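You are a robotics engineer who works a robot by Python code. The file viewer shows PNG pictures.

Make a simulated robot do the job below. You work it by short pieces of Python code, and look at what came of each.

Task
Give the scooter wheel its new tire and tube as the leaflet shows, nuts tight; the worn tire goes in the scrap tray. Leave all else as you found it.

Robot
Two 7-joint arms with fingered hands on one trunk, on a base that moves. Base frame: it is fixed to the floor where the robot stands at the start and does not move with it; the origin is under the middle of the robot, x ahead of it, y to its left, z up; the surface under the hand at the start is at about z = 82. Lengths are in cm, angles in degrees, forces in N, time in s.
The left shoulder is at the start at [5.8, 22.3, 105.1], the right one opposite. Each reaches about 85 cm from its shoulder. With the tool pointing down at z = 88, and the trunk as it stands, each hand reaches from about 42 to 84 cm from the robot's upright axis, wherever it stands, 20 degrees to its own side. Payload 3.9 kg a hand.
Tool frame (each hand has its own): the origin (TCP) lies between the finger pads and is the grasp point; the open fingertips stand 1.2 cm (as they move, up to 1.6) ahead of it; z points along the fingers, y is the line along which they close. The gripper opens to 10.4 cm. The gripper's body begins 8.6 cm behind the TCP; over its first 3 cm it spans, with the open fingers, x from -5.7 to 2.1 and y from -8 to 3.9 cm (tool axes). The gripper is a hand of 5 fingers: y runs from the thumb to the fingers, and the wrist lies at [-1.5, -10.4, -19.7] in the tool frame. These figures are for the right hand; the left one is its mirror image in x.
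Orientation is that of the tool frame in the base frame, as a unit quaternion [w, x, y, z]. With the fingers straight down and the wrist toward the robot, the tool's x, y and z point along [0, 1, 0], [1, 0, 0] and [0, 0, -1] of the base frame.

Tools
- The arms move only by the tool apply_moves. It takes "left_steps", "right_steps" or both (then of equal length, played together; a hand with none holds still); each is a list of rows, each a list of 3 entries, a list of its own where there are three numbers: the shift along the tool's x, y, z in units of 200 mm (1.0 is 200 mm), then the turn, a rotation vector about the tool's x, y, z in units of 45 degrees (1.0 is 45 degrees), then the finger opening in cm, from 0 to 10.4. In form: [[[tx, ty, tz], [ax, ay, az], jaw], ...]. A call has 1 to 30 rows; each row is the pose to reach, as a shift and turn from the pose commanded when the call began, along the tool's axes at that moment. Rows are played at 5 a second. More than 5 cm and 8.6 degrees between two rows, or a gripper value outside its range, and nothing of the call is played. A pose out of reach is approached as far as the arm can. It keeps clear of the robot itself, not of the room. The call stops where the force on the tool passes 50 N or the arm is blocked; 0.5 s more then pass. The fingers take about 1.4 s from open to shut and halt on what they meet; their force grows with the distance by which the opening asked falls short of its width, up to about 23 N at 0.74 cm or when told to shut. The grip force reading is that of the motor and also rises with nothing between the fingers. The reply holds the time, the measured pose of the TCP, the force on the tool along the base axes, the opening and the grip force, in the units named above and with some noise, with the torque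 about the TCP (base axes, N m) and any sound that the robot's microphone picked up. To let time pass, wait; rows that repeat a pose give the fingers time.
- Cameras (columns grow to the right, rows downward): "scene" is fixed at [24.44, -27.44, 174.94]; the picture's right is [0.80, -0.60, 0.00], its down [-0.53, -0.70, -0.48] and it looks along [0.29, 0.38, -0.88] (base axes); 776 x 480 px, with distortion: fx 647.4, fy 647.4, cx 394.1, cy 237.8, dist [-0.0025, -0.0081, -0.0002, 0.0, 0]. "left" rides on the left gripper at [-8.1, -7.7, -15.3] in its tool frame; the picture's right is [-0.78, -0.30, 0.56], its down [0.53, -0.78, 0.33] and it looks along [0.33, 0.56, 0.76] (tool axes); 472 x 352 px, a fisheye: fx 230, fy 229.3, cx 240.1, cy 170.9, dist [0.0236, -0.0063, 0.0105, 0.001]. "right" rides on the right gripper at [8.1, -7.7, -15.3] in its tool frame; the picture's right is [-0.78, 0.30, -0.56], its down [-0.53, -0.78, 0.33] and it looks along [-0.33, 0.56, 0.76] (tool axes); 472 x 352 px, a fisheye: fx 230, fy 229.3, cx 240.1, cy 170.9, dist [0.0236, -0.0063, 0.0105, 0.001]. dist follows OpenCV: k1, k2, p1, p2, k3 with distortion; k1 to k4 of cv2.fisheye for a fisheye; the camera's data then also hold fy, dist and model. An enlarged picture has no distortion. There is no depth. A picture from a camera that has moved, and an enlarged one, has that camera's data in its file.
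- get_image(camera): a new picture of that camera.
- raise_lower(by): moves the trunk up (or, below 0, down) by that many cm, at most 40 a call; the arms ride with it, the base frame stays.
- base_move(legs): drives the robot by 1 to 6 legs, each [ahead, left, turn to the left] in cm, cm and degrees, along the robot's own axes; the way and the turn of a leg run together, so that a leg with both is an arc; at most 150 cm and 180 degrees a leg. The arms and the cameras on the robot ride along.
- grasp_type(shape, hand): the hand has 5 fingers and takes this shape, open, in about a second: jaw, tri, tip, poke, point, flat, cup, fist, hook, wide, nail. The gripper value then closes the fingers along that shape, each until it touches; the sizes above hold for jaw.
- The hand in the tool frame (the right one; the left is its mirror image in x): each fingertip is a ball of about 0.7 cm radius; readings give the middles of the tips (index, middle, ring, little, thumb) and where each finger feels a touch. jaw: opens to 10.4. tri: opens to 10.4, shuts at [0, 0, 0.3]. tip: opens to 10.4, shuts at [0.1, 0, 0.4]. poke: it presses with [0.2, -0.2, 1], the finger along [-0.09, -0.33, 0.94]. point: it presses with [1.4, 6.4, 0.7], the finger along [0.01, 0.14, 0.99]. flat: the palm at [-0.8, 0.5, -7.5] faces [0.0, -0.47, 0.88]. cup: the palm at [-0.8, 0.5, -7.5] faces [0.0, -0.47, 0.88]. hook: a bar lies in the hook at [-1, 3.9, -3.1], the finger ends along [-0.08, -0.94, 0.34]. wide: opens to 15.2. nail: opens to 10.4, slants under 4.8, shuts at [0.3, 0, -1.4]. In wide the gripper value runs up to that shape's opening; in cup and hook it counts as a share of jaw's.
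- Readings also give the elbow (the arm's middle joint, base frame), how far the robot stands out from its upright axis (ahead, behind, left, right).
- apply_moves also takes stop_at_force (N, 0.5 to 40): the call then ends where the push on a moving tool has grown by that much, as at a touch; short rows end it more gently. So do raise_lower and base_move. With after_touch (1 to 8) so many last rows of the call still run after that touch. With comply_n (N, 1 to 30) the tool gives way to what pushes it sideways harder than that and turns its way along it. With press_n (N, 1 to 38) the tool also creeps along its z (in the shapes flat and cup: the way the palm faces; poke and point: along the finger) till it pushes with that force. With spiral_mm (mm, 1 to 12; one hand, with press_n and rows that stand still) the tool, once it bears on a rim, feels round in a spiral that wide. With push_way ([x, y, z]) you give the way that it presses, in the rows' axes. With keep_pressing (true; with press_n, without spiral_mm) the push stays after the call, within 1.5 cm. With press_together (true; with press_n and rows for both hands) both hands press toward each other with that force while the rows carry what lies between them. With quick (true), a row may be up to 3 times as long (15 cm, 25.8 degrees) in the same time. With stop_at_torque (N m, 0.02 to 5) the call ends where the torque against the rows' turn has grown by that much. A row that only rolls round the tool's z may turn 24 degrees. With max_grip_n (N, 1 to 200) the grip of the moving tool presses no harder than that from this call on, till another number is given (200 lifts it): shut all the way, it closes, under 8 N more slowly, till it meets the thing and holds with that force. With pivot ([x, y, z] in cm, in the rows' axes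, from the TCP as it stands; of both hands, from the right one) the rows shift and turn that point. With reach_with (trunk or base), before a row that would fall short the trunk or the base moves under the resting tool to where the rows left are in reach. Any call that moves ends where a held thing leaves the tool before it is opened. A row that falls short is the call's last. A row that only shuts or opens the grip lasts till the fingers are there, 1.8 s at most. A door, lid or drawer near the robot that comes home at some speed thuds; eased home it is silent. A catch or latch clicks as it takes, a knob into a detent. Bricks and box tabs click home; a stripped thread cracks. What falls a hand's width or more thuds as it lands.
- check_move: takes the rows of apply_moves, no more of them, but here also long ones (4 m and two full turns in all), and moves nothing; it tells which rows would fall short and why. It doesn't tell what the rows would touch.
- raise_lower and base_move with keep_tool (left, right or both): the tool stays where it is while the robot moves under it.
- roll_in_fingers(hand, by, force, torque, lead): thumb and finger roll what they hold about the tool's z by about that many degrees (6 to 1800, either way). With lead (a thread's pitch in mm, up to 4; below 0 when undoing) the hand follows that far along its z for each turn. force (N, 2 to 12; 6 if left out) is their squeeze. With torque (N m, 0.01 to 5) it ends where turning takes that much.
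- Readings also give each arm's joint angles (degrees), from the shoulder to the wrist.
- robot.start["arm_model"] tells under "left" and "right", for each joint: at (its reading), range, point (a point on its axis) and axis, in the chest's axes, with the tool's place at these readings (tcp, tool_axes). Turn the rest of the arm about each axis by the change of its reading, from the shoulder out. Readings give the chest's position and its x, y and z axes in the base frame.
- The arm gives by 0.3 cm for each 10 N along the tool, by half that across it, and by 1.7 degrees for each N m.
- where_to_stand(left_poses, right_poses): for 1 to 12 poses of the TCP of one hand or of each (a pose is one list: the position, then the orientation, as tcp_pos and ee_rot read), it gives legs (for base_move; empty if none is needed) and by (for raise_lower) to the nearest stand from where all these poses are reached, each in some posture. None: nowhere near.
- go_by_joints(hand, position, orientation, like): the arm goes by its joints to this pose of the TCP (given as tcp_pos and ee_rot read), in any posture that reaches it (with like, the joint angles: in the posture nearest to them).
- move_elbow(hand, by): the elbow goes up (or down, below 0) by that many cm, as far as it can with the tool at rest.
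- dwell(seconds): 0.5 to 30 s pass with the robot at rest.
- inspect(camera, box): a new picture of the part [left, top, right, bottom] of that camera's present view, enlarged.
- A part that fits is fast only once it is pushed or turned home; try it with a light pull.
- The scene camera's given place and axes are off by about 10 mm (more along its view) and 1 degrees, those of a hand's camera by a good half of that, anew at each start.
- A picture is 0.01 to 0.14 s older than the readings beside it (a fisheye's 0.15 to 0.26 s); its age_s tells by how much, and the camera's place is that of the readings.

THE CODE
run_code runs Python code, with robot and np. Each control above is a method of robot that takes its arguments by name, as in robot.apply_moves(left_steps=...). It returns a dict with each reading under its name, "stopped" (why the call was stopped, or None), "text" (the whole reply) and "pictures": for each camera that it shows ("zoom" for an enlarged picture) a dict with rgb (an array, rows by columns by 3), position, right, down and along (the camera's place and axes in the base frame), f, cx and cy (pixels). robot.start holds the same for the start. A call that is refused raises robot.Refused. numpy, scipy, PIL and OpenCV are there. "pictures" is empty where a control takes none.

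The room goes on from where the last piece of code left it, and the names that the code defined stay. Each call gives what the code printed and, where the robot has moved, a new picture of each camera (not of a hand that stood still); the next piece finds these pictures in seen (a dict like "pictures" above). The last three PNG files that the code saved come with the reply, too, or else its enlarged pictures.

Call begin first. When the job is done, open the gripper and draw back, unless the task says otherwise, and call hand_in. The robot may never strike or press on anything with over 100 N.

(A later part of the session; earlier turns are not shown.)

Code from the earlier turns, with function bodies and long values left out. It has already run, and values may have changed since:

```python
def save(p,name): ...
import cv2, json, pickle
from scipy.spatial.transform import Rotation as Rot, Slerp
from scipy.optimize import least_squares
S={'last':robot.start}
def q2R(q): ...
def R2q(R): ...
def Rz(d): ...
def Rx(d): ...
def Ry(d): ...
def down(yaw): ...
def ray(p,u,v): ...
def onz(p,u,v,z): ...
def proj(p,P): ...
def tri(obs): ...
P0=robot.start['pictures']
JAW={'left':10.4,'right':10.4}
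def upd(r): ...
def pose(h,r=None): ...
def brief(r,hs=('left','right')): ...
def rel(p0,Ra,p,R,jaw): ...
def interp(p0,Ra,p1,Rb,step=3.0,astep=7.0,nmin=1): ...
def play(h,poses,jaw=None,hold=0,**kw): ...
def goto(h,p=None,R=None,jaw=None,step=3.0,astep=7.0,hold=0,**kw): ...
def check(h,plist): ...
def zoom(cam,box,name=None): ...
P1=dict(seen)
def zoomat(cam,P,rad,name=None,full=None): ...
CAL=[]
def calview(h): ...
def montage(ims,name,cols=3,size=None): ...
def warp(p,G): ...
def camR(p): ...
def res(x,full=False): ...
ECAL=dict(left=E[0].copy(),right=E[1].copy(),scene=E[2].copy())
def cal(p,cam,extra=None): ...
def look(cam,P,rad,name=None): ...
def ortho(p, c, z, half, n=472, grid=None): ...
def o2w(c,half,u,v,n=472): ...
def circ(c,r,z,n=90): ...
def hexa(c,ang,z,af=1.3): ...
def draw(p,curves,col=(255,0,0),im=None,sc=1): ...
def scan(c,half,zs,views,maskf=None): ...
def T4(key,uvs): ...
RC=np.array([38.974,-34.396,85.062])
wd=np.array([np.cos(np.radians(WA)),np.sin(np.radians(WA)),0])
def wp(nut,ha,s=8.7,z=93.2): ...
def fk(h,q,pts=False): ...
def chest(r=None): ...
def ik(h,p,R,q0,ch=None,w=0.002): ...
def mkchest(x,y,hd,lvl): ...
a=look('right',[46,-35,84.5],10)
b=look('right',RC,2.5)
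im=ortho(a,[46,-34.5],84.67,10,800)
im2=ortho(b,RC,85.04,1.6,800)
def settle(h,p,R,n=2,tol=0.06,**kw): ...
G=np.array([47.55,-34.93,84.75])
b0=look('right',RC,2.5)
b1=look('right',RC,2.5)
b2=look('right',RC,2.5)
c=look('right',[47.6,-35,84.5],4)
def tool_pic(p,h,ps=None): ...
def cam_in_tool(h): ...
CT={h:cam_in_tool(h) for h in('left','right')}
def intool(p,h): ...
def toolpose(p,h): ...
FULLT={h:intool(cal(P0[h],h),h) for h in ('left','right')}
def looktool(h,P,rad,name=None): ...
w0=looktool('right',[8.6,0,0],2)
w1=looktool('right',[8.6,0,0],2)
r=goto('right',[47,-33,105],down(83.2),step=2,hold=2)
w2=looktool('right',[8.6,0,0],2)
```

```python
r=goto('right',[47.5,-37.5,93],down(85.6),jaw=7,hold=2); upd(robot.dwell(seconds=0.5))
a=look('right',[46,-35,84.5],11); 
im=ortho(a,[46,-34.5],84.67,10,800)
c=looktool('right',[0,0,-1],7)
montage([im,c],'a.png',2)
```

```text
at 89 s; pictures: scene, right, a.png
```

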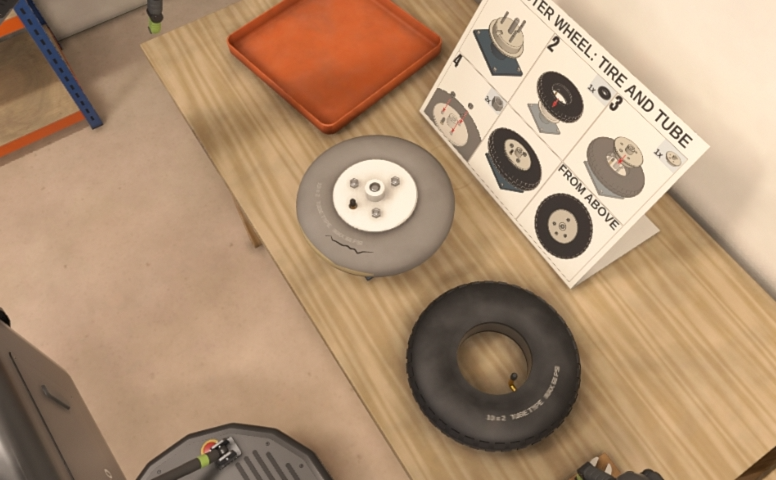

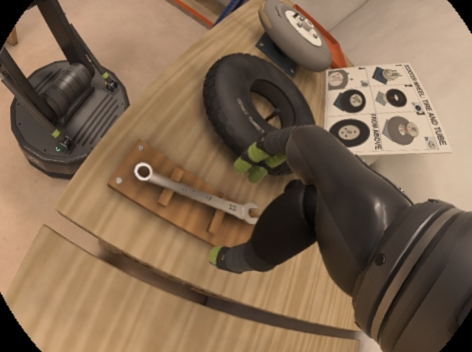

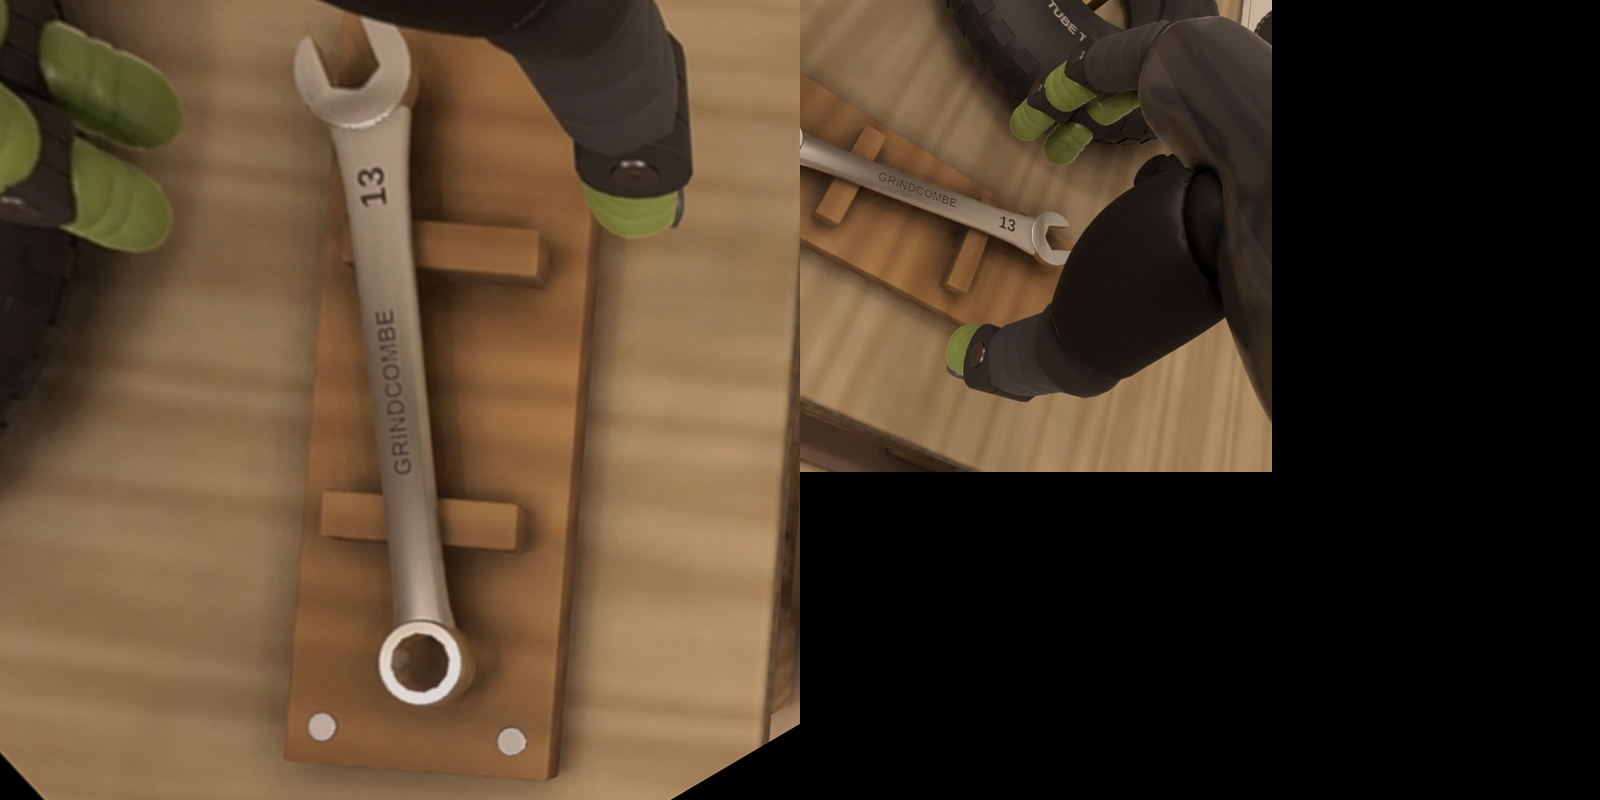

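```python
G=np.array([47.45,-34.22,84.4]); RW=down(96)
r=goto('right',G+[0,0,3],RW,jaw=2.8,hold=3)
r=goto('right',G,RW,step=0.3,hold=3,stop_at_force=2); brief(r,['right']); print(r['right_fingertips'])
G[2]=max(pose('right')[0][2]+0.03,84.45)
r=settle('right',G,RW,1); brief(r,['right'])
w0=looktool('right',[4,0,0],6)
r=goto('right',G,RW,jaw=0,hold=5,max_grip_n=10); brief(r,['right']); print(r['right_fingertips'])
w1=looktool('right',[4,0,0],6)
r=goto('right',G+[0,0,0.5],RW,step=0.15,hold=3); brief(r,['right']); print(r['right_fingertips'])
w2=looktool('right',[4,0,0],6)
montage([w0,w1,w2],'a.png')
```

```text
right pos [ 47.49 -34.22  84.49] z [-0.     0.002 -1.   ] yaw 96.1 F [0.2, -0.7, 1.2] T [-0.01, -0.03, -0.01] w 2.55 gf 0.1 J [50.5, 49.5, -41.1, 68.5, 98.0, -91.9, -87.5]
t 93.2 stopped None []
[[0.8, 2.1, 0.43], [-0.92, 2.04, 0.41], [-2.6, -0.69, -5.58], [-3.72, -0.83, -6.15], [0.03, -2.25, 0.31]]
right pos [ 47.46 -34.16  84.54] z [ 0.002  0.002 -1.   ] yaw 96.1 F [0.1, -0.1, 0.2] T [-0.02, -0.01, 0.0] w 2.55 gf 0.1 J [50.4, 49.6, -41.1, 68.8, 98.0, -91.8, -87.4]
t 93.9 stopped None []
right pos [ 47.39 -34.18  84.44] z [-0.     0.002 -1.   ] yaw 96.1 F [0.0, 0.4, -0.3] T [0.01, 0.03, 0.03] w 0.19 gf 10.4 J [50.2, 49.7, -41.0, 68.9, 98.1, -91.7, -87.4]
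t 95.6 stopped None ['right_touch: [-, -, -, -, [0.22, -0.05, -0.13]]']
[[0.78, 0.17, 0.34], [-0.82, 0.61, 0.2], [-2.48, -0.67, -6.1], [-3.63, -0.82, -6.6], [0.03, -0.35, 0.13]]
right pos [ 47.53 -34.13  85.  ] z [-0.006 -0.006 -1.   ] yaw 96.0 F [0.2, -1.1, -0.5] T [0.01, 0.01, 0.01] w 0.16 gf 9.6 J [51.1, 49.6, -41.2, 68.9, 97.8, -92.7, -86.6]
t 97.3 stopped None []
[[0.78, 0.17, 0.34], [-0.88, 0.44, 0.22], [-2.42, -0.56, -6.55], [-3.69, -0.45, -7.07], [0.01, -0.25, 0.06]]
at 97 s; pictures: scene, right, a.png
```

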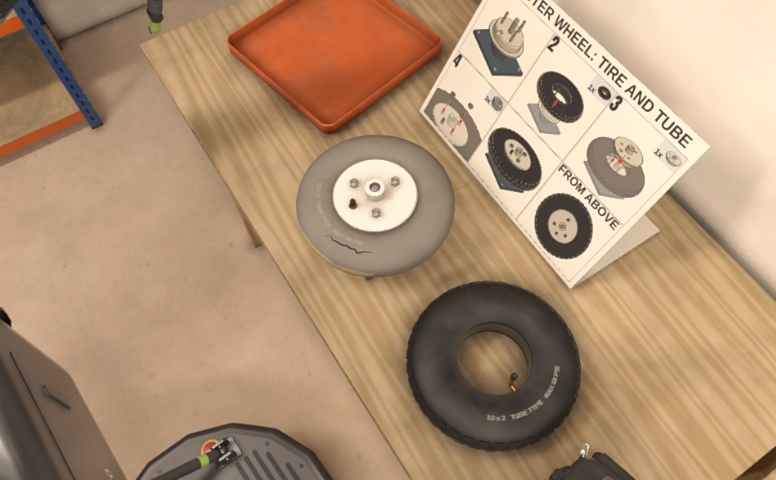

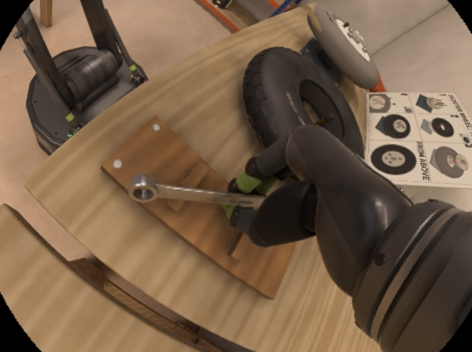

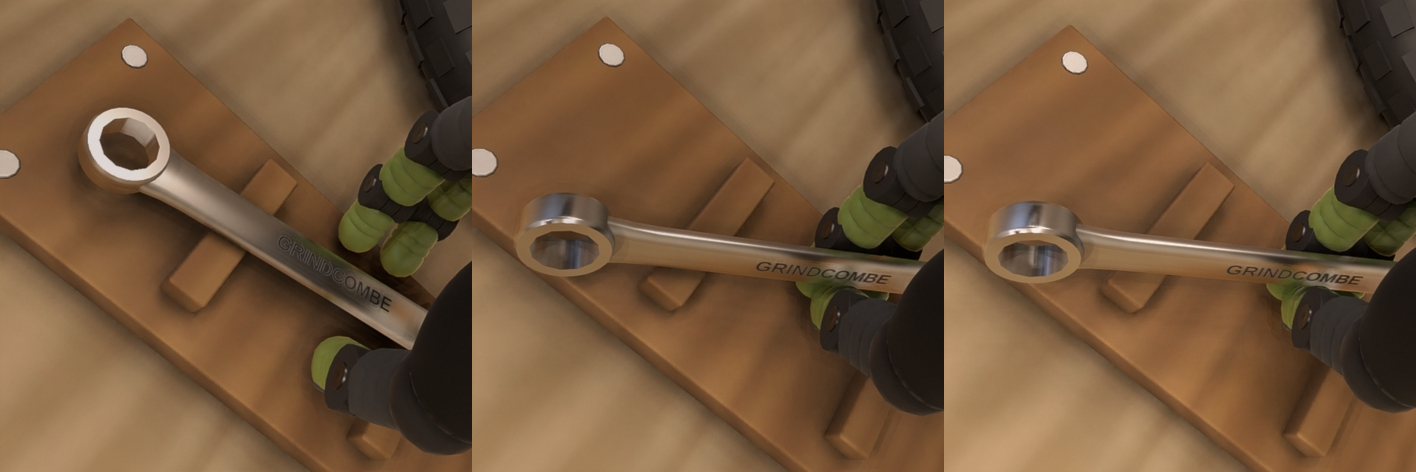

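```python
w3=looktool('right',[4,-1,-1],7); w4=looktool('right',[8,-2,-1],2.2); s1=look('scene',[53,-31,86],5)
montage([cv2.resize(w3['rgb'],None,fx=2,fy=2,interpolation=cv2.INTER_CUBIC),cv2.resize(w4['rgb'],None,fx=2,fy=2,interpolation=cv2.INTER_CUBIC)],'a.png',2); save(s1,'b.png')
print([robot.get_image(camera='right')['pictures']['right']['position'] for i in range(4)])
```

```text
[array([ 40.22, -42.57, 100.44]), array([ 40.22, -42.57, 100.44]), array([ 40.22, -42.57, 100.44]), array([ 40.22, -42.57, 100.44])]
at 97 s; pictures: a.png, b.png
```

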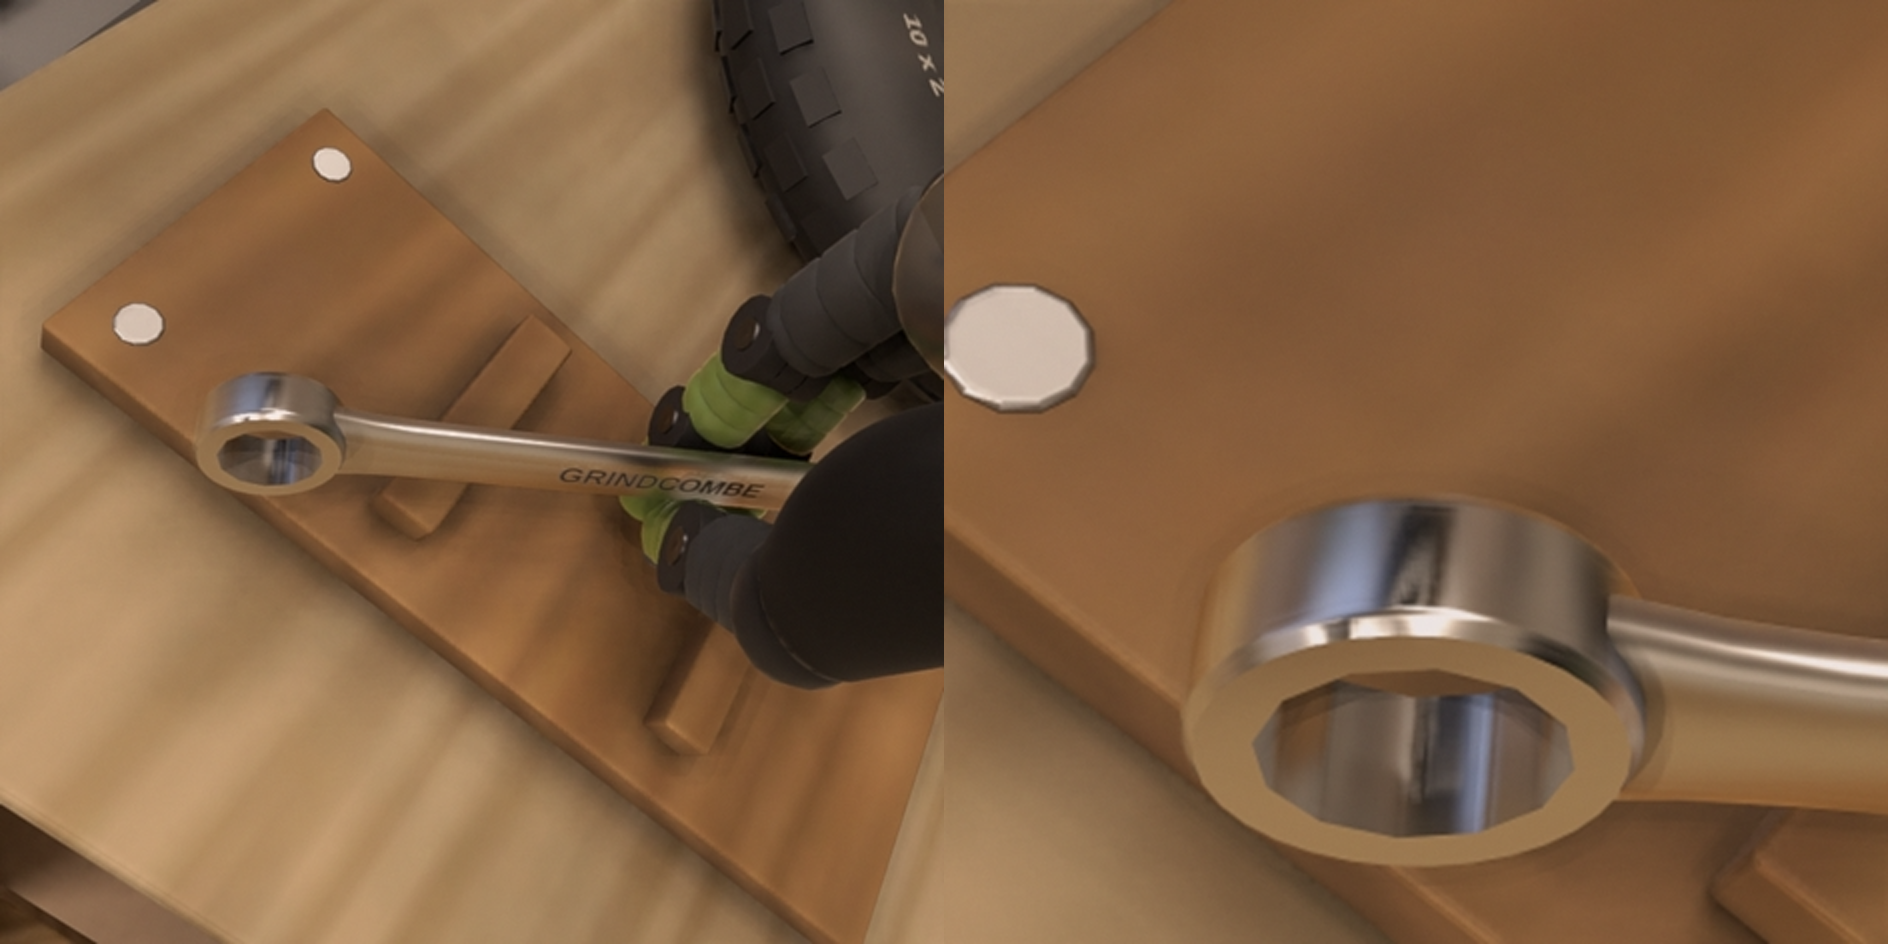

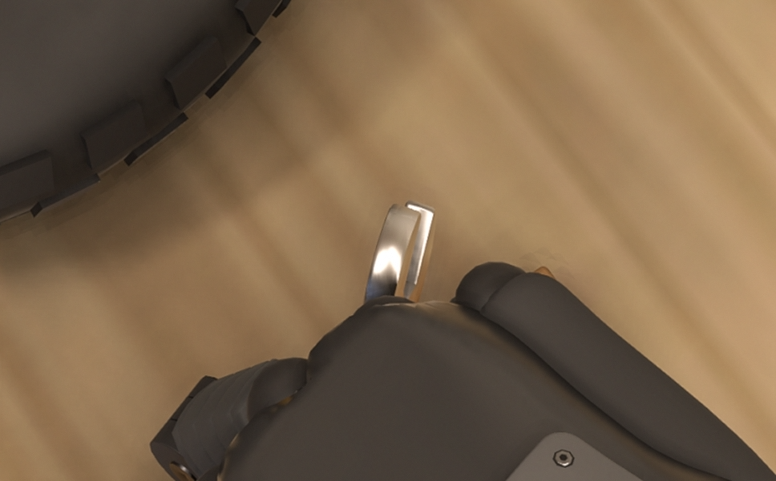

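```python
def wv(k): a=np.radians(30*k); return [0.745*np.cos(a),0.745*np.sin(a),0.55]
def fitpose(obs,p0,Ra):
    def f(x):
        R=Rot.from_rotvec(x[3:]).as_matrix()@Ra
        return np.concatenate([w*(proj(p,x[:3]+R@np.array(m))[0]-np.array(uv))/p['f']*20 for p,m,uv,w in obs])
    s=least_squares(f,np.r_[p0,0,0,0]); return s.x[:3],Rot.from_rotvec(s.x[3:]).as_matrix()@Ra,np.sqrt((s.fun**2).mean())
vs=[(1574,770),(1567,727),(1518,687),(1438,668),(1349,675),(1283,703),(1253,742),(1266,785),(1317,820),(1395,836),(1476,832),(1540,809)]
obs=[(w4,wv(k),((u-944)/2,v/2),1) for k,(u,v) in enumerate(vs)]+[(w3,[4.8,0,.2],(281,238),1),(w3,[9.0,0,.2],(382,245),1),(s1,[16.4,0,0],(410,207),0.3)]
pw,Rw,e=fitpose(obs,np.array([40,-37,86.]),Rz(15)@Rx(70)); print(pw,'\n',Rw,e)
print('yaw',np.degrees(np.arctan2(Rw[1,0],Rw[0,0])),'pitch',np.degrees(np.arcsin(Rw[2,0])),'roll',np.degrees(np.arccos(Rw[2,2])))
P,R=pose('right'); print('in tool',R.T@(pw-P),R.T@(pw+8*Rw[:,0]-P),R.T@(pw+15.3*Rw[:,0]-P))
```

```text
[ 40.135 -37.729  85.599] 
 [[ 0.871 -0.244  0.427]
 [ 0.482  0.251 -0.839]
 [ 0.098  0.937  0.336]] 0.0249427962788199
yaw 28.972363424746447 pitch 5.6132247314170005 roll 70.36570254199317
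in tool [ 7.732 -2.815 -0.534] [ 0.409  0.293 -1.381] [-6.273  3.129 -2.153]
at 97 s; pictures: none, as the robot has not moved
```

```python
RW=down(63.5); mid=RC+wd*7.9
G=mid-RW@np.array([0.41,0.29,0]); G[2]=85.3
r=goto('right',pose('right')[0]+[0,0,0.4],hold=1)
r=goto('right',G,RW,step=0.3,astep=3,hold=2); brief(r,['right'])
G[2]=84.6
r=goto('right',G,RW,step=0.2,hold=2); brief(r,['right'])
ims=[looktool('right',[4,-1,-1],7)]
for j in (0.5,0.9,1.3,1.7,2.1,2.6):
    r=goto('right',G,RW,jaw=j,hold=2); print(j,r['right_gripper_width'],r['right_wrist_force'],r['right_fingertips'][:2],r['right_fingertips'][4],r['stopped'])
    ims.append(looktool('right',[4,-1,-1],7))
montage(ims,'a.png',4)
```

```text
right pos [ 46.96 -35.58  85.38] z [ 0.008  0.008 -1.   ] yaw 63.5 F [0.3, 1.3, -0.6] T [0.01, -0.05, -0.04] w 0.16 gf 10.1 J [37.9, 60.3, -34.1, 85.4, 96.1, -70.1, -56.2]
t 100.7 stopped None []
right pos [ 47.12 -35.37  84.51] z [-0.004 -0.007 -1.   ] yaw 63.4 F [-0.1, 0.2, -0.8] T [0.01, 0.02, 0.04] w 0.16 gf 10.1 J [38.3, 59.3, -35.0, 84.5, 94.7, -70.3, -56.0]
t 102.2 stopped None []
0.5 0.32 [-0.3, -0.4, -0.1] [[0.8, 0.42, 0.3], [-0.91, 0.59, 0.22]] [0.04, -0.51, 0.12] None
0.9 0.72 [0.1, 1.3, -0.3] [[0.76, 0.63, 0.4], [-0.94, 0.74, 0.15]] [0.0, -0.58, 0.09] None
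1.3 1.12 [-0.2, -0.9, -0.9] [[0.84, 0.82, 0.26], [-0.92, 1.02, 0.28]] [0.0, -0.87, 0.11] None
1.7 1.54 [-0.2, -0.2, -0.8] [[0.77, 1.62, 0.39], [-0.87, 1.6, 0.32]] [0.08, -1.63, 0.32] None
2.1 1.9 [-0.5, 0.8, 0.5] [[0.87, 1.8, 0.46], [-0.92, 1.66, 0.44]] [-0.02, -1.93, 0.33] None
2.6 2.3 [0.2, -0.3, 0.3] [[0.84, 1.98, 0.38], [-0.88, 1.93, 0.47]] [-0.09, -2.12, 0.36] None
at 108 s; pictures: scene, right, a.png
```

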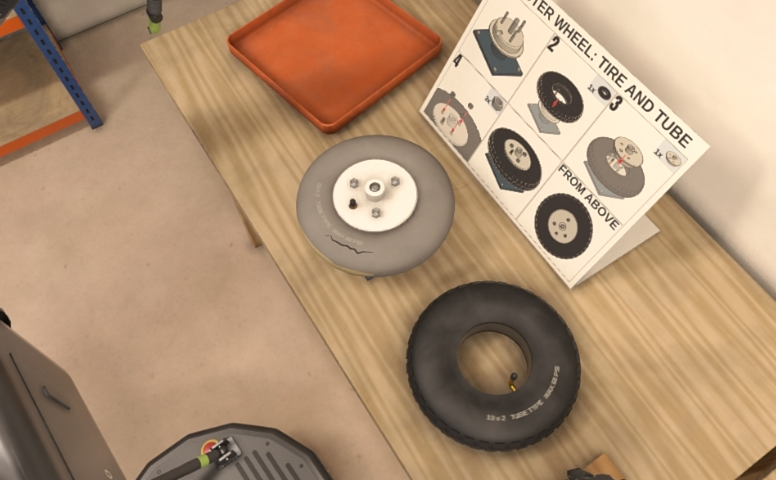

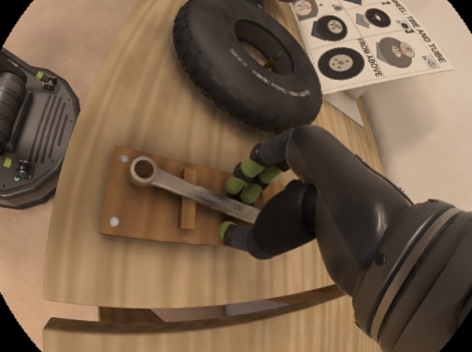

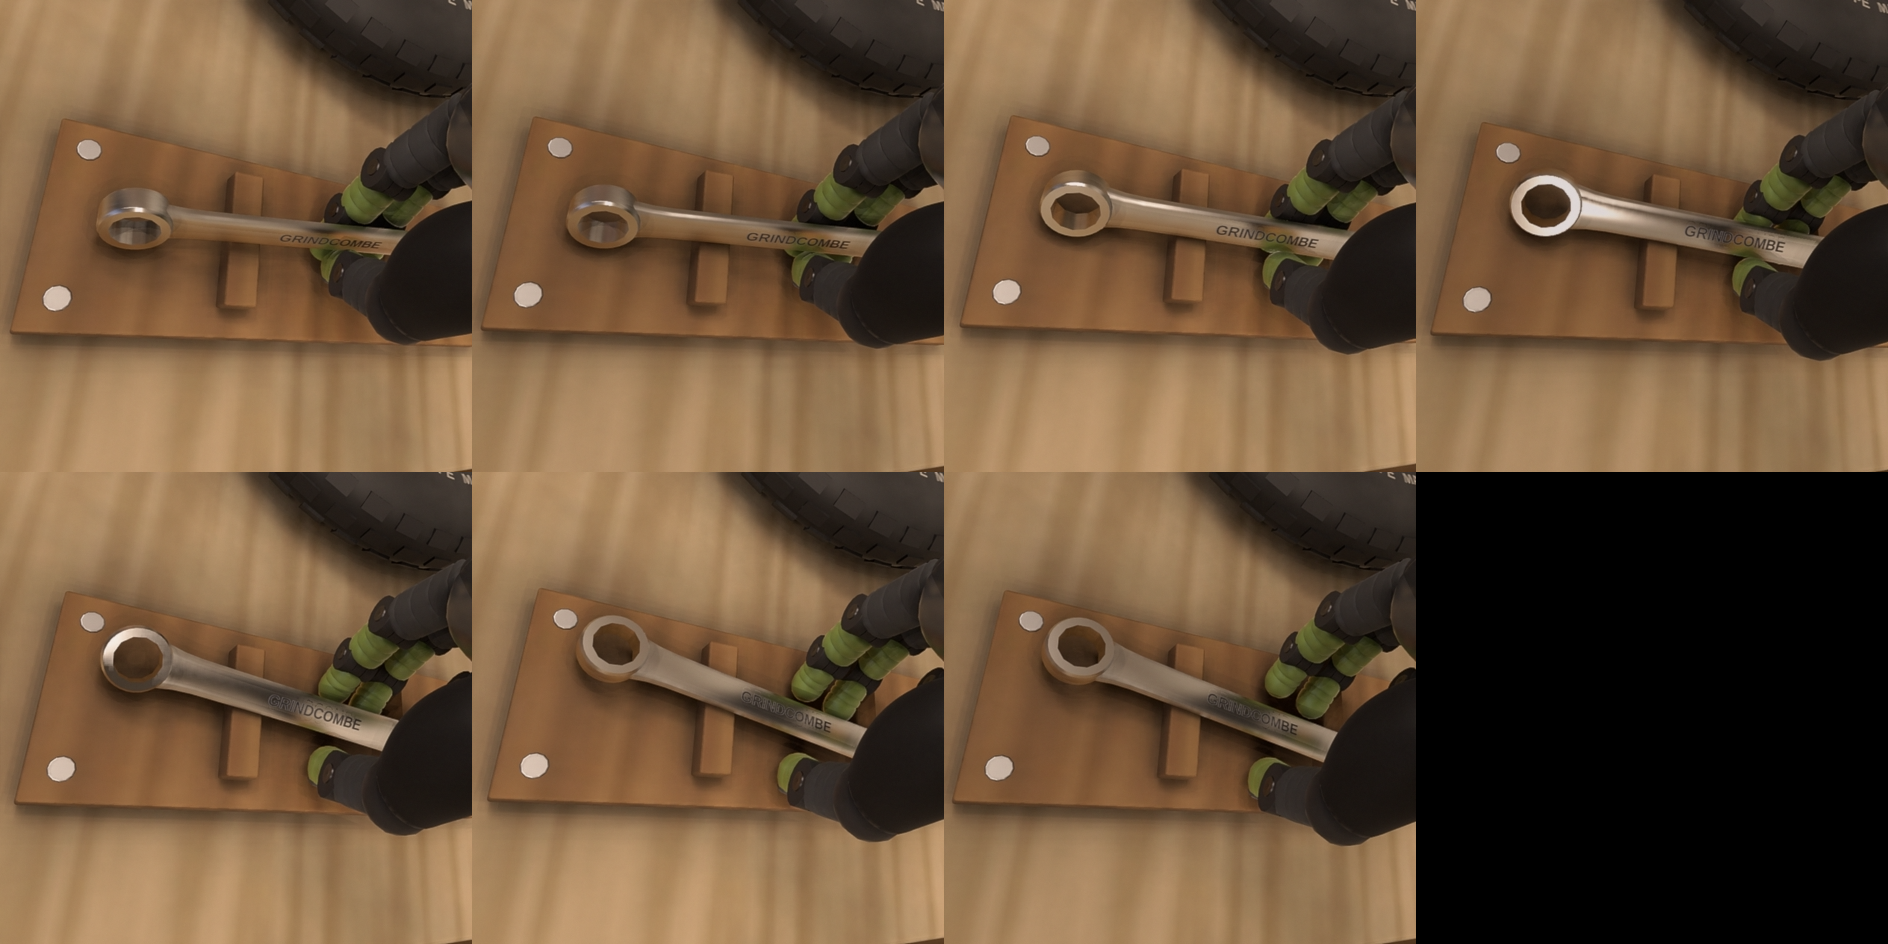

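```python
r=goto('right',[47,-35.5,87],jaw=3.5,step=0.6,hold=1)
r=goto('right',[47.5,-38,94],down(75),jaw=6,hold=2)
SC=cal(P1['scene'],'scene')
PL=np.array([48,22,122.]); dv=SC['position']-PL; dv/=np.linalg.norm(dv)
xa=-dv; ya=np.array([1,-0.2,0.3]); ya-=xa*(ya@xa); ya/=np.linalg.norm(ya); RL=np.array([xa,ya,np.cross(xa,ya)]).T; print(RL, proj(SC,PL))
c=robot.check_move(left_steps=[rel(*pose('left'),PL,RL,10.4)]); print(c['text'])
def sideview(p,h,half=4,c=(0,-2),n=472,x=0):
    P,R=pose(h); t=(np.arange(n)-(n-1)/2)*(2*half/n)
    Gt=np.stack([np.full((n,n),x),c[0]+t[None,:]+0*t[:,None],c[1]+t[:,None]+0*t[None,:]],-1)
    im=warp(p,Gt@R.T+P)[0]
    for k in range(-6,7):
        u=int(round((k-c[0])/(2*half)*n+(n-1)/2)); v=int(round((k-c[1])/(2*half)*n+(n-1)/2))
        for j in range(-6,7):
            vv=int(round((j-c[1])/(2*half)*n+(n-1)/2)); cv2.circle(im,(u,vv),3 if (k==0 and j==0) else 1,(255,0,0),-1)
    return im
if 'every row' in c['text']:
    r=goto('left',PL,RL,hold=2); ims=[]
    for sh in ('jaw','tri','tip','nail'):
        upd(robot.grasp_type(shape=sh,hand='left')); r=goto('left',PL,RL,jaw=1.3,hold=4); print(sh,r['left_gripper_width'],r['left_fingertips'])
        ims.append(sideview(look('scene',PL-2*RL[:,2],5),'left'))
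    montage(ims,'a.png',2)
```

```text
[[ 0.309  0.95   0.051]
 [ 0.647 -0.17  -0.743]
 [-0.697  0.263 -0.667]] [[293.614  40.568]]
every row is in reach
left fingertips at the last pose, as now bent (base frame): [[53.3, 20.5, 123.7], [54.0, 21.5, 122.5], [54.6, 22.9, 121.6], [54.6, 25.3, 121.7], [42.4, 22.9, 120.3]]
jaw 1.97 [[-0.62, 1.66, 0.38], [1.06, 1.71, 0.4], [2.71, 1.78, 0.0], [4.33, 1.81, -1.22], [0.04, -1.89, 0.36]]
tri 1.71 [[-0.81, 1.52, 0.56], [0.94, 1.49, 0.43], [2.45, -0.69, -5.49], [3.57, -0.88, -6.16], [0.03, -1.76, 0.33]]
tip 2.0 [[-0.02, 1.5, 0.4], [0.89, -0.33, -4.73], [2.45, -0.69, -5.49], [3.57, -0.88, -6.16], [-0.03, -2.2, 0.25]]
nail 2.29 [[-0.37, 1.57, -1.45], [0.86, -0.37, -4.78], [2.45, -0.69, -5.49], [3.72, -0.83, -6.1], [-0.23, -1.64, -1.4]]
at 124 s; pictures: scene, right, left, a.png
```

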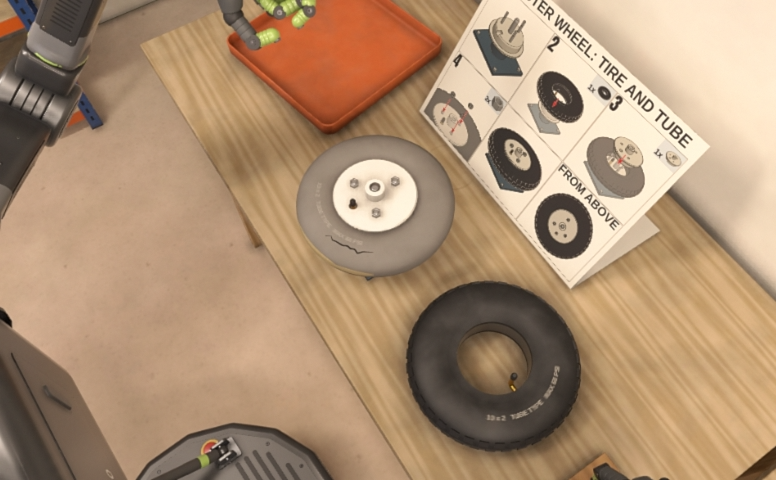

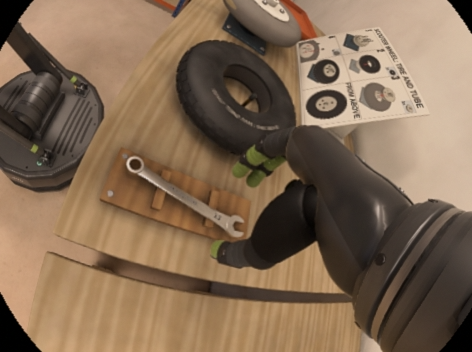

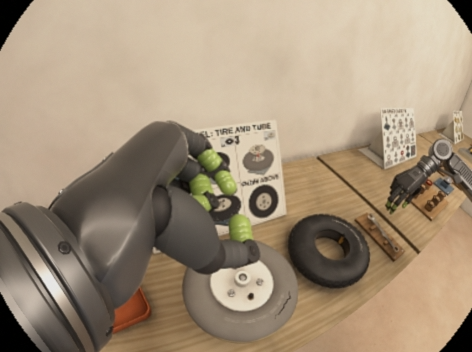

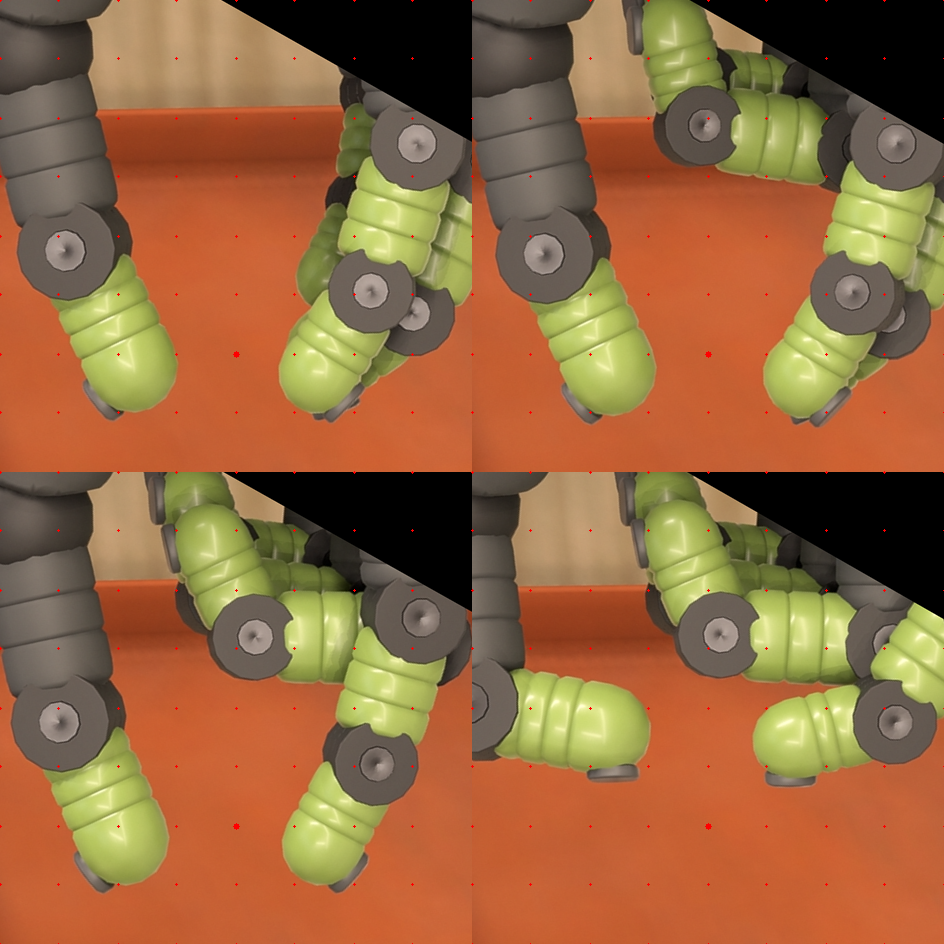

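```python
upd(robot.grasp_type(shape='jaw',hand='left')); r=goto('left',[45,45,114],down(0),jaw=10.4,hold=1)
def W2(m,pw=pw,Rw=Rw): return np.array(m)@Rw.T+pw
cur=[W2(circ([0,0],1.08,z)) for z in (0.47,-0.3,-0.55)]
im=draw(w4,cur,sc=2)
im=draw(w4,[W2([[1.2,0.6,z],[3,0.55,z]]) for z in (0.2,-0.2)]+[W2([[1.2,-0.6,.2],[3,-0.55,.2]])],(0,255,0),im,2)
im2=draw(w3,[W2([[3,0.65,z],[9,0.65,z]]) for z in (0.2,-0.2)]+[W2([[3,-0.65,.2],[9,-0.65,.2]])],(0,255,0),None,4)[700:1200,700:1644]
montage([im,im2],'a.png',2)
```

```text
at 128 s; pictures: scene, left, a.png
```

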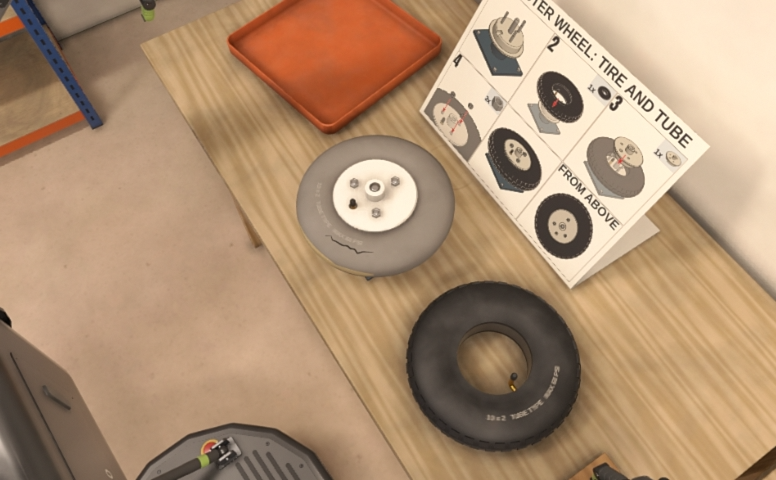

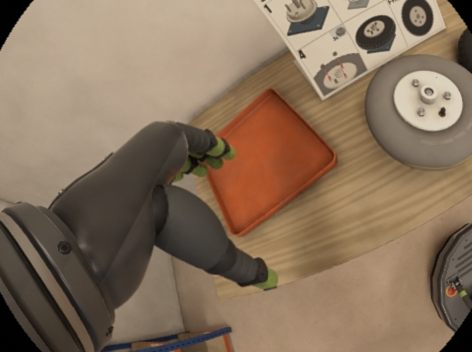

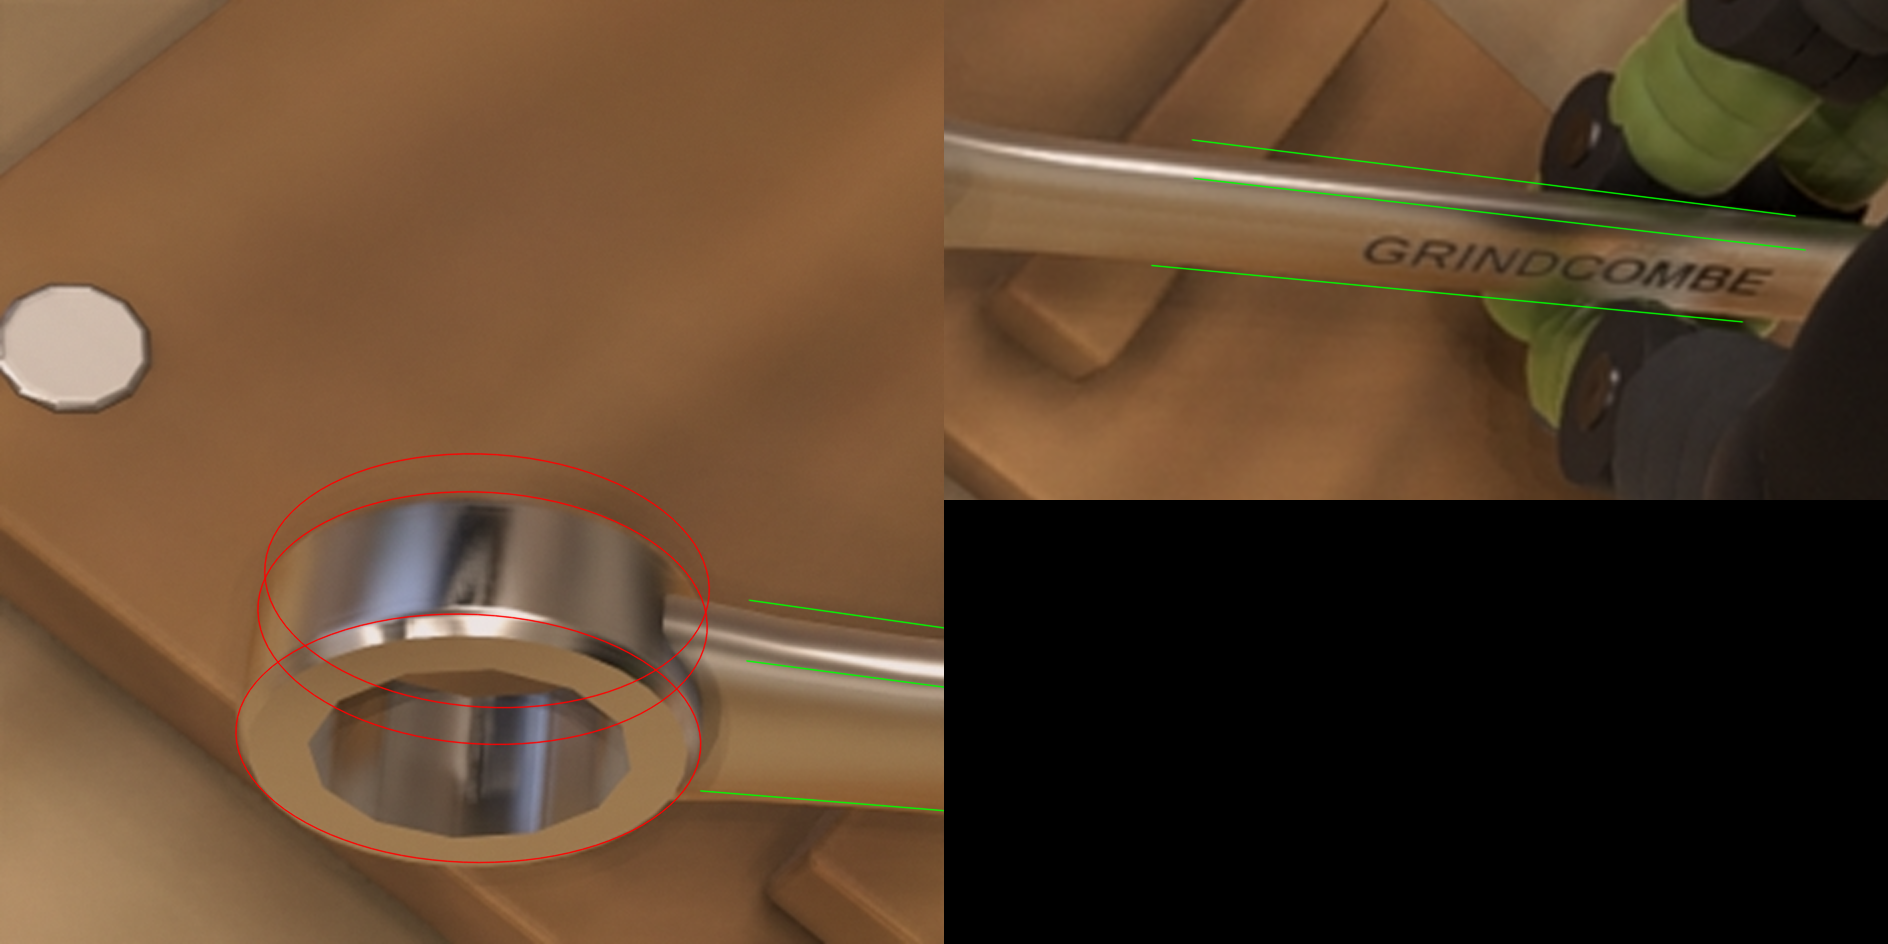

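```python
CMD={}
def avg(n=4):
    rs=[upd(robot.dwell(seconds=0.5)) for i in range(n)]; out={}
    for h in ('left','right'):
        ps=np.array([r[h+'_tcp_pos'] for r in rs]); Rs=Rot.from_matrix(np.array([q2R(r[h+'_ee_rot']) for r in rs]))
        out[h]=(ps.mean(0),Rs.mean().as_matrix()); out[h+'_sd']=(ps.std(0),(Rs.mean().inv()*Rs).as_rotvec(degrees=True).std(0))
        out[h+'_F']=np.mean([r[h+'_wrist_force'] for r in rs],0); out[h+'_T']=np.mean([r[h+'_wrist_torque'] for r in rs],0); out[h+'_tips']=np.mean([r[h+'_fingertips'] for r in rs],0)
    S['avg']=out; S['avg_t']=rs[-1]['time']; return out
def sync(n=4,hs=('left','right')):
    a=avg(n)
    for h in hs: CMD[h]=a[h]
    return a
def cmd(h): return CMD[h] if CMD.get(h) is not None else pose(h)
def play(h,poses,jaw=None,hold=0,**kw):
    if jaw is not None: JAW[h]=jaw
    poses=list(poses)+[poses[-1]]*hold
    r=None
    for i in range(0,len(poses),30):
        p0,Ra=cmd(h); ch=poses[i:i+30]
        rows=[rel(p0,Ra,p,R,JAW[h]) for p,R in ch]
        r=upd(robot.apply_moves(**{h+'_steps':rows},**kw))
        CMD[h]=(np.array(ch[-1][0],float),ch[-1][1])
        if r['stopped'] or 'press_n' in kw or 'comply_n' in kw or 'short' in r['text']: CMD[h]=None
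        if 'short' in r['text']: print('SHORT:',[l for l in r['text'].split('\n') if 'short' in l])
        if r['stopped']: break
    return r
def goto(h,p=None,R=None,jaw=None,step=3.0,astep=7.0,hold=0,**kw):
    p0,Ra=cmd(h)
    if p is None: p=p0
    if R is None: R=Ra
    return play(h,interp(p0,Ra,np.array(p,float),R,step,astep),jaw,hold,**kw)
def settle(h,p,R,n=4,**kw):
    goto(h,p,R,hold=1,**kw); sync(n,[h]); print('  err',CMD[h][0]-p,Rot.from_matrix(CMD[h][1]@R.T).as_rotvec(degrees=True))
    return goto(h,p,R,hold=2,**kw)
def fix(p,h,ps):
    q=dict(p); q['position']=ps[0]+ps[1]@CT[h][0]; q['right'],q['down'],q['along']=(ps[1]@CT[h][1]).T; return q
def lk(cam,P,rad,name=None):
    p=look(cam,P,rad,name)
    if cam!='scene' and S.get('avg_t')==S['last']['time']: p=fix(p,cam,S['avg'][cam])
    return p
a=sync(8); print(a['right'],a['right_sd'],a['left_sd'])
p=robot.get_image(camera='right')['pictures']['right']; print(tool_pic(cal(p,'right'),'right')['position'],CT['right'][0])
A=lk('right',[46,-35,84.5],11); save({'rgb':ortho(A,[46,-34.5],84.75,10,800)},'a.png')
```

```text
(array([ 47.66, -37.97,  93.9 ]), array([[-0.964,  0.266,  0.001],
       [ 0.266,  0.964,  0.01 ],
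       [ 0.001,  0.01 , -1.   ]])) (array([0., 0., 0.]), array([0., 0., 0.])) (array([0.   , 0.   , 0.005]), array([0., 0., 0.]))
[  8.242  -8.388 -15.996] [  8.136  -8.306 -16.028]
at 137 s; pictures: scene, a.png
```

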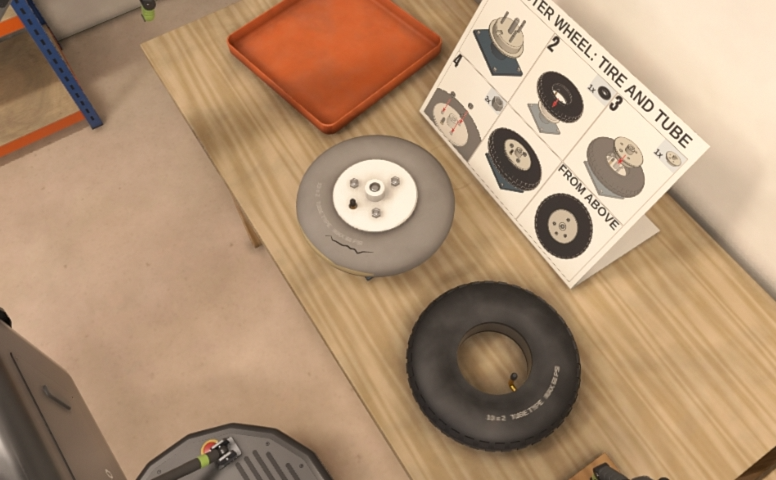

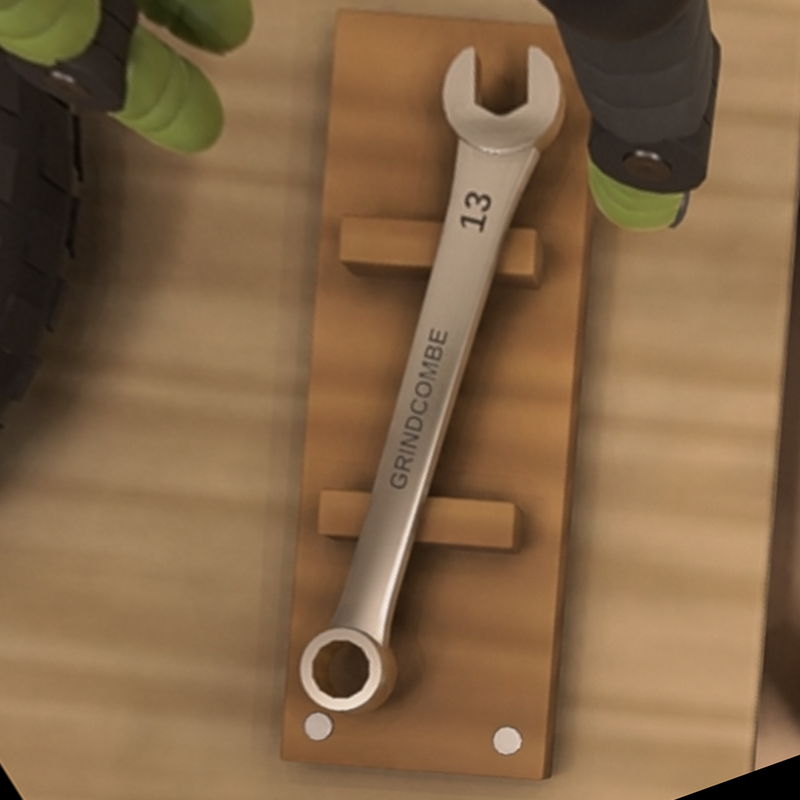

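```python
def orth(M): U,_,Vt=np.linalg.svd(M); return U@Vt
NOMR={'right':orth(np.array([[-0.776,0.2975,-0.556],[-0.535,-0.7775,0.3305],[-0.334,0.554,0.7625]]).T),'left':orth(np.array([[-0.776,-0.2975,0.556],[0.535,-0.7775,0.3305],[0.334,0.554,0.7625]]).T)}
NOMP={'right':np.array([8.1,-7.7,-15.3]),'left':np.array([-8.1,-7.7,-15.3])}
SAMP=[]
for c in CAL:
    h=c['h']; R=camR(c['full'])@NOMR[h].T; SAMP.append((h,R.T@(c['full']['position']-c['pose'][0])-NOMP[h],Rot.from_matrix(R.T@c['pose'][1]).as_rotvec(degrees=True)))
print(np.array([np.r_[s[1],s[2]] for s in SAMP]))
for h in ('left','right'):
    e=ECAL[h]; CT[h]=(NOMP[h]+NOMR[h]@e[:3],NOMR[h]@Rot.from_rotvec(e[3:],degrees=True).as_matrix())
FULLT={h:intool(cal(P0[h],h),h) for h in ('left','right')}
def meas(h):
    p=robot.get_image(camera=h)['pictures'][h]; R=camR(p)@NOMR[h].T; P=p['position']-R@NOMP[h]; Pt,Rt=pose(h)
    SAMP.append((h,R.T@(p['position']-Pt)-NOMP[h],Rot.from_matrix(R.T@Rt).as_rotvec(degrees=True)))
    return 0.5*(P+Pt),R
def sync(h): CMD[h]=meas(h); return CMD[h]
def settle(h,p,R,gain=0.8,**kw):
    r=goto(h,p,R,hold=3,**kw)
    if r['stopped']: return r
    m=meas(h); ep=m[0]-p; er=Rot.from_matrix(m[1]@R.T).as_rotvec()
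    CMD[h]=(p+gain*ep,Rot.from_rotvec(gain*er).as_matrix()@R)
    r=goto(h,p,R,hold=2,**kw); m=meas(h)
    print('  settle err',ep,np.degrees(er),'->',m[0]-p,Rot.from_matrix(m[1]@R.T).as_rotvec(degrees=True))
    return r
sync('right'); sync('left')
t1=o2w([46,-34.5],10,419,409,800); t2=o2w([46,-34.5],10,476,212,800); rg=o2w([46,-34.5],10,341+5,668,800)
ang=np.degrees(np.arctan2(*(t2-rg)[::-1])); print(t1,t2,rg,ang)
d=np.array([np.cos(np.radians(ang)),np.sin(np.radians(ang))]); G=np.r_[t1+d*1.55,84.91]; RW=down(90+ang)@Rx(-3)
print(G,(RW@np.array([[0,1.2,.42],[0,-1.1,.29]]).T).T)
r=goto('right',G+[0,0,3],RW,jaw=2.6,hold=1)
r=settle('right',G+[0,0,1.5],RW)
r=settle('right',G,RW,step=0.5); brief(r,['right'])
w0=looktool('right',[4,0,0],6,'a.png')
```

```text
[[ 0.038 -0.041  0.033  0.113  0.044  0.028]
 [-0.259  0.017 -0.111  0.066 -0.104 -0.054]
 [-0.112  0.124 -0.005  0.163  0.003 -0.068]
 [-0.196  0.176 -0.095  0.076  0.054 -0.149]
 [ 0.031 -0.004 -0.061  0.158 -0.059  0.01 ]
 [-0.118 -0.046 -0.104  0.103  0.089  0.224]
 [-0.172 -0.071  0.005  0.152 -0.02  -0.081]
 [ 0.109  0.025  0.077  0.077  0.077  0.039]
 [-0.061  0.075  0.034  0.264  0.08  -0.108]
 [-0.083  0.     0.045  0.19   0.095 -0.146]
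 [-0.034  0.06  -0.048  0.197  0.005  0.025]
 [-0.043  0.152  0.008  0.082  0.04  -0.024]]
[ 45.763 -34.987] [ 50.688 -36.413] [ 39.288 -33.163] -15.912200203876408
[ 47.253 -35.412  84.91 ] [[ 0.335  1.174 -0.357]
 [-0.297 -1.042 -0.347]]
  settle err [-0.055 -0.004  0.043] [-0.031  0.307  0.296] -> [-0.06   0.07   0.077] [-0.054 -0.366  0.249]
  settle err [-0.029  0.093  0.039] [ 0.07  -0.321  0.219] -> [-0.025 -0.099 -0.108] [ 0.351  0.152 -0.273]
right pos [ 47.25 -35.56  84.84] z [ 0.012  0.053 -0.999] yaw 73.9 F [0.0, -0.9, -0.1] T [-0.03, -0.03, 0.0] w 2.86 gf 0.1 J [40.6, 56.6, -34.1, 77.9, 100.3, -77.7, -69.7]
t 145.9 stopped None []
at 147 s; pictures: scene, right, a.png
```

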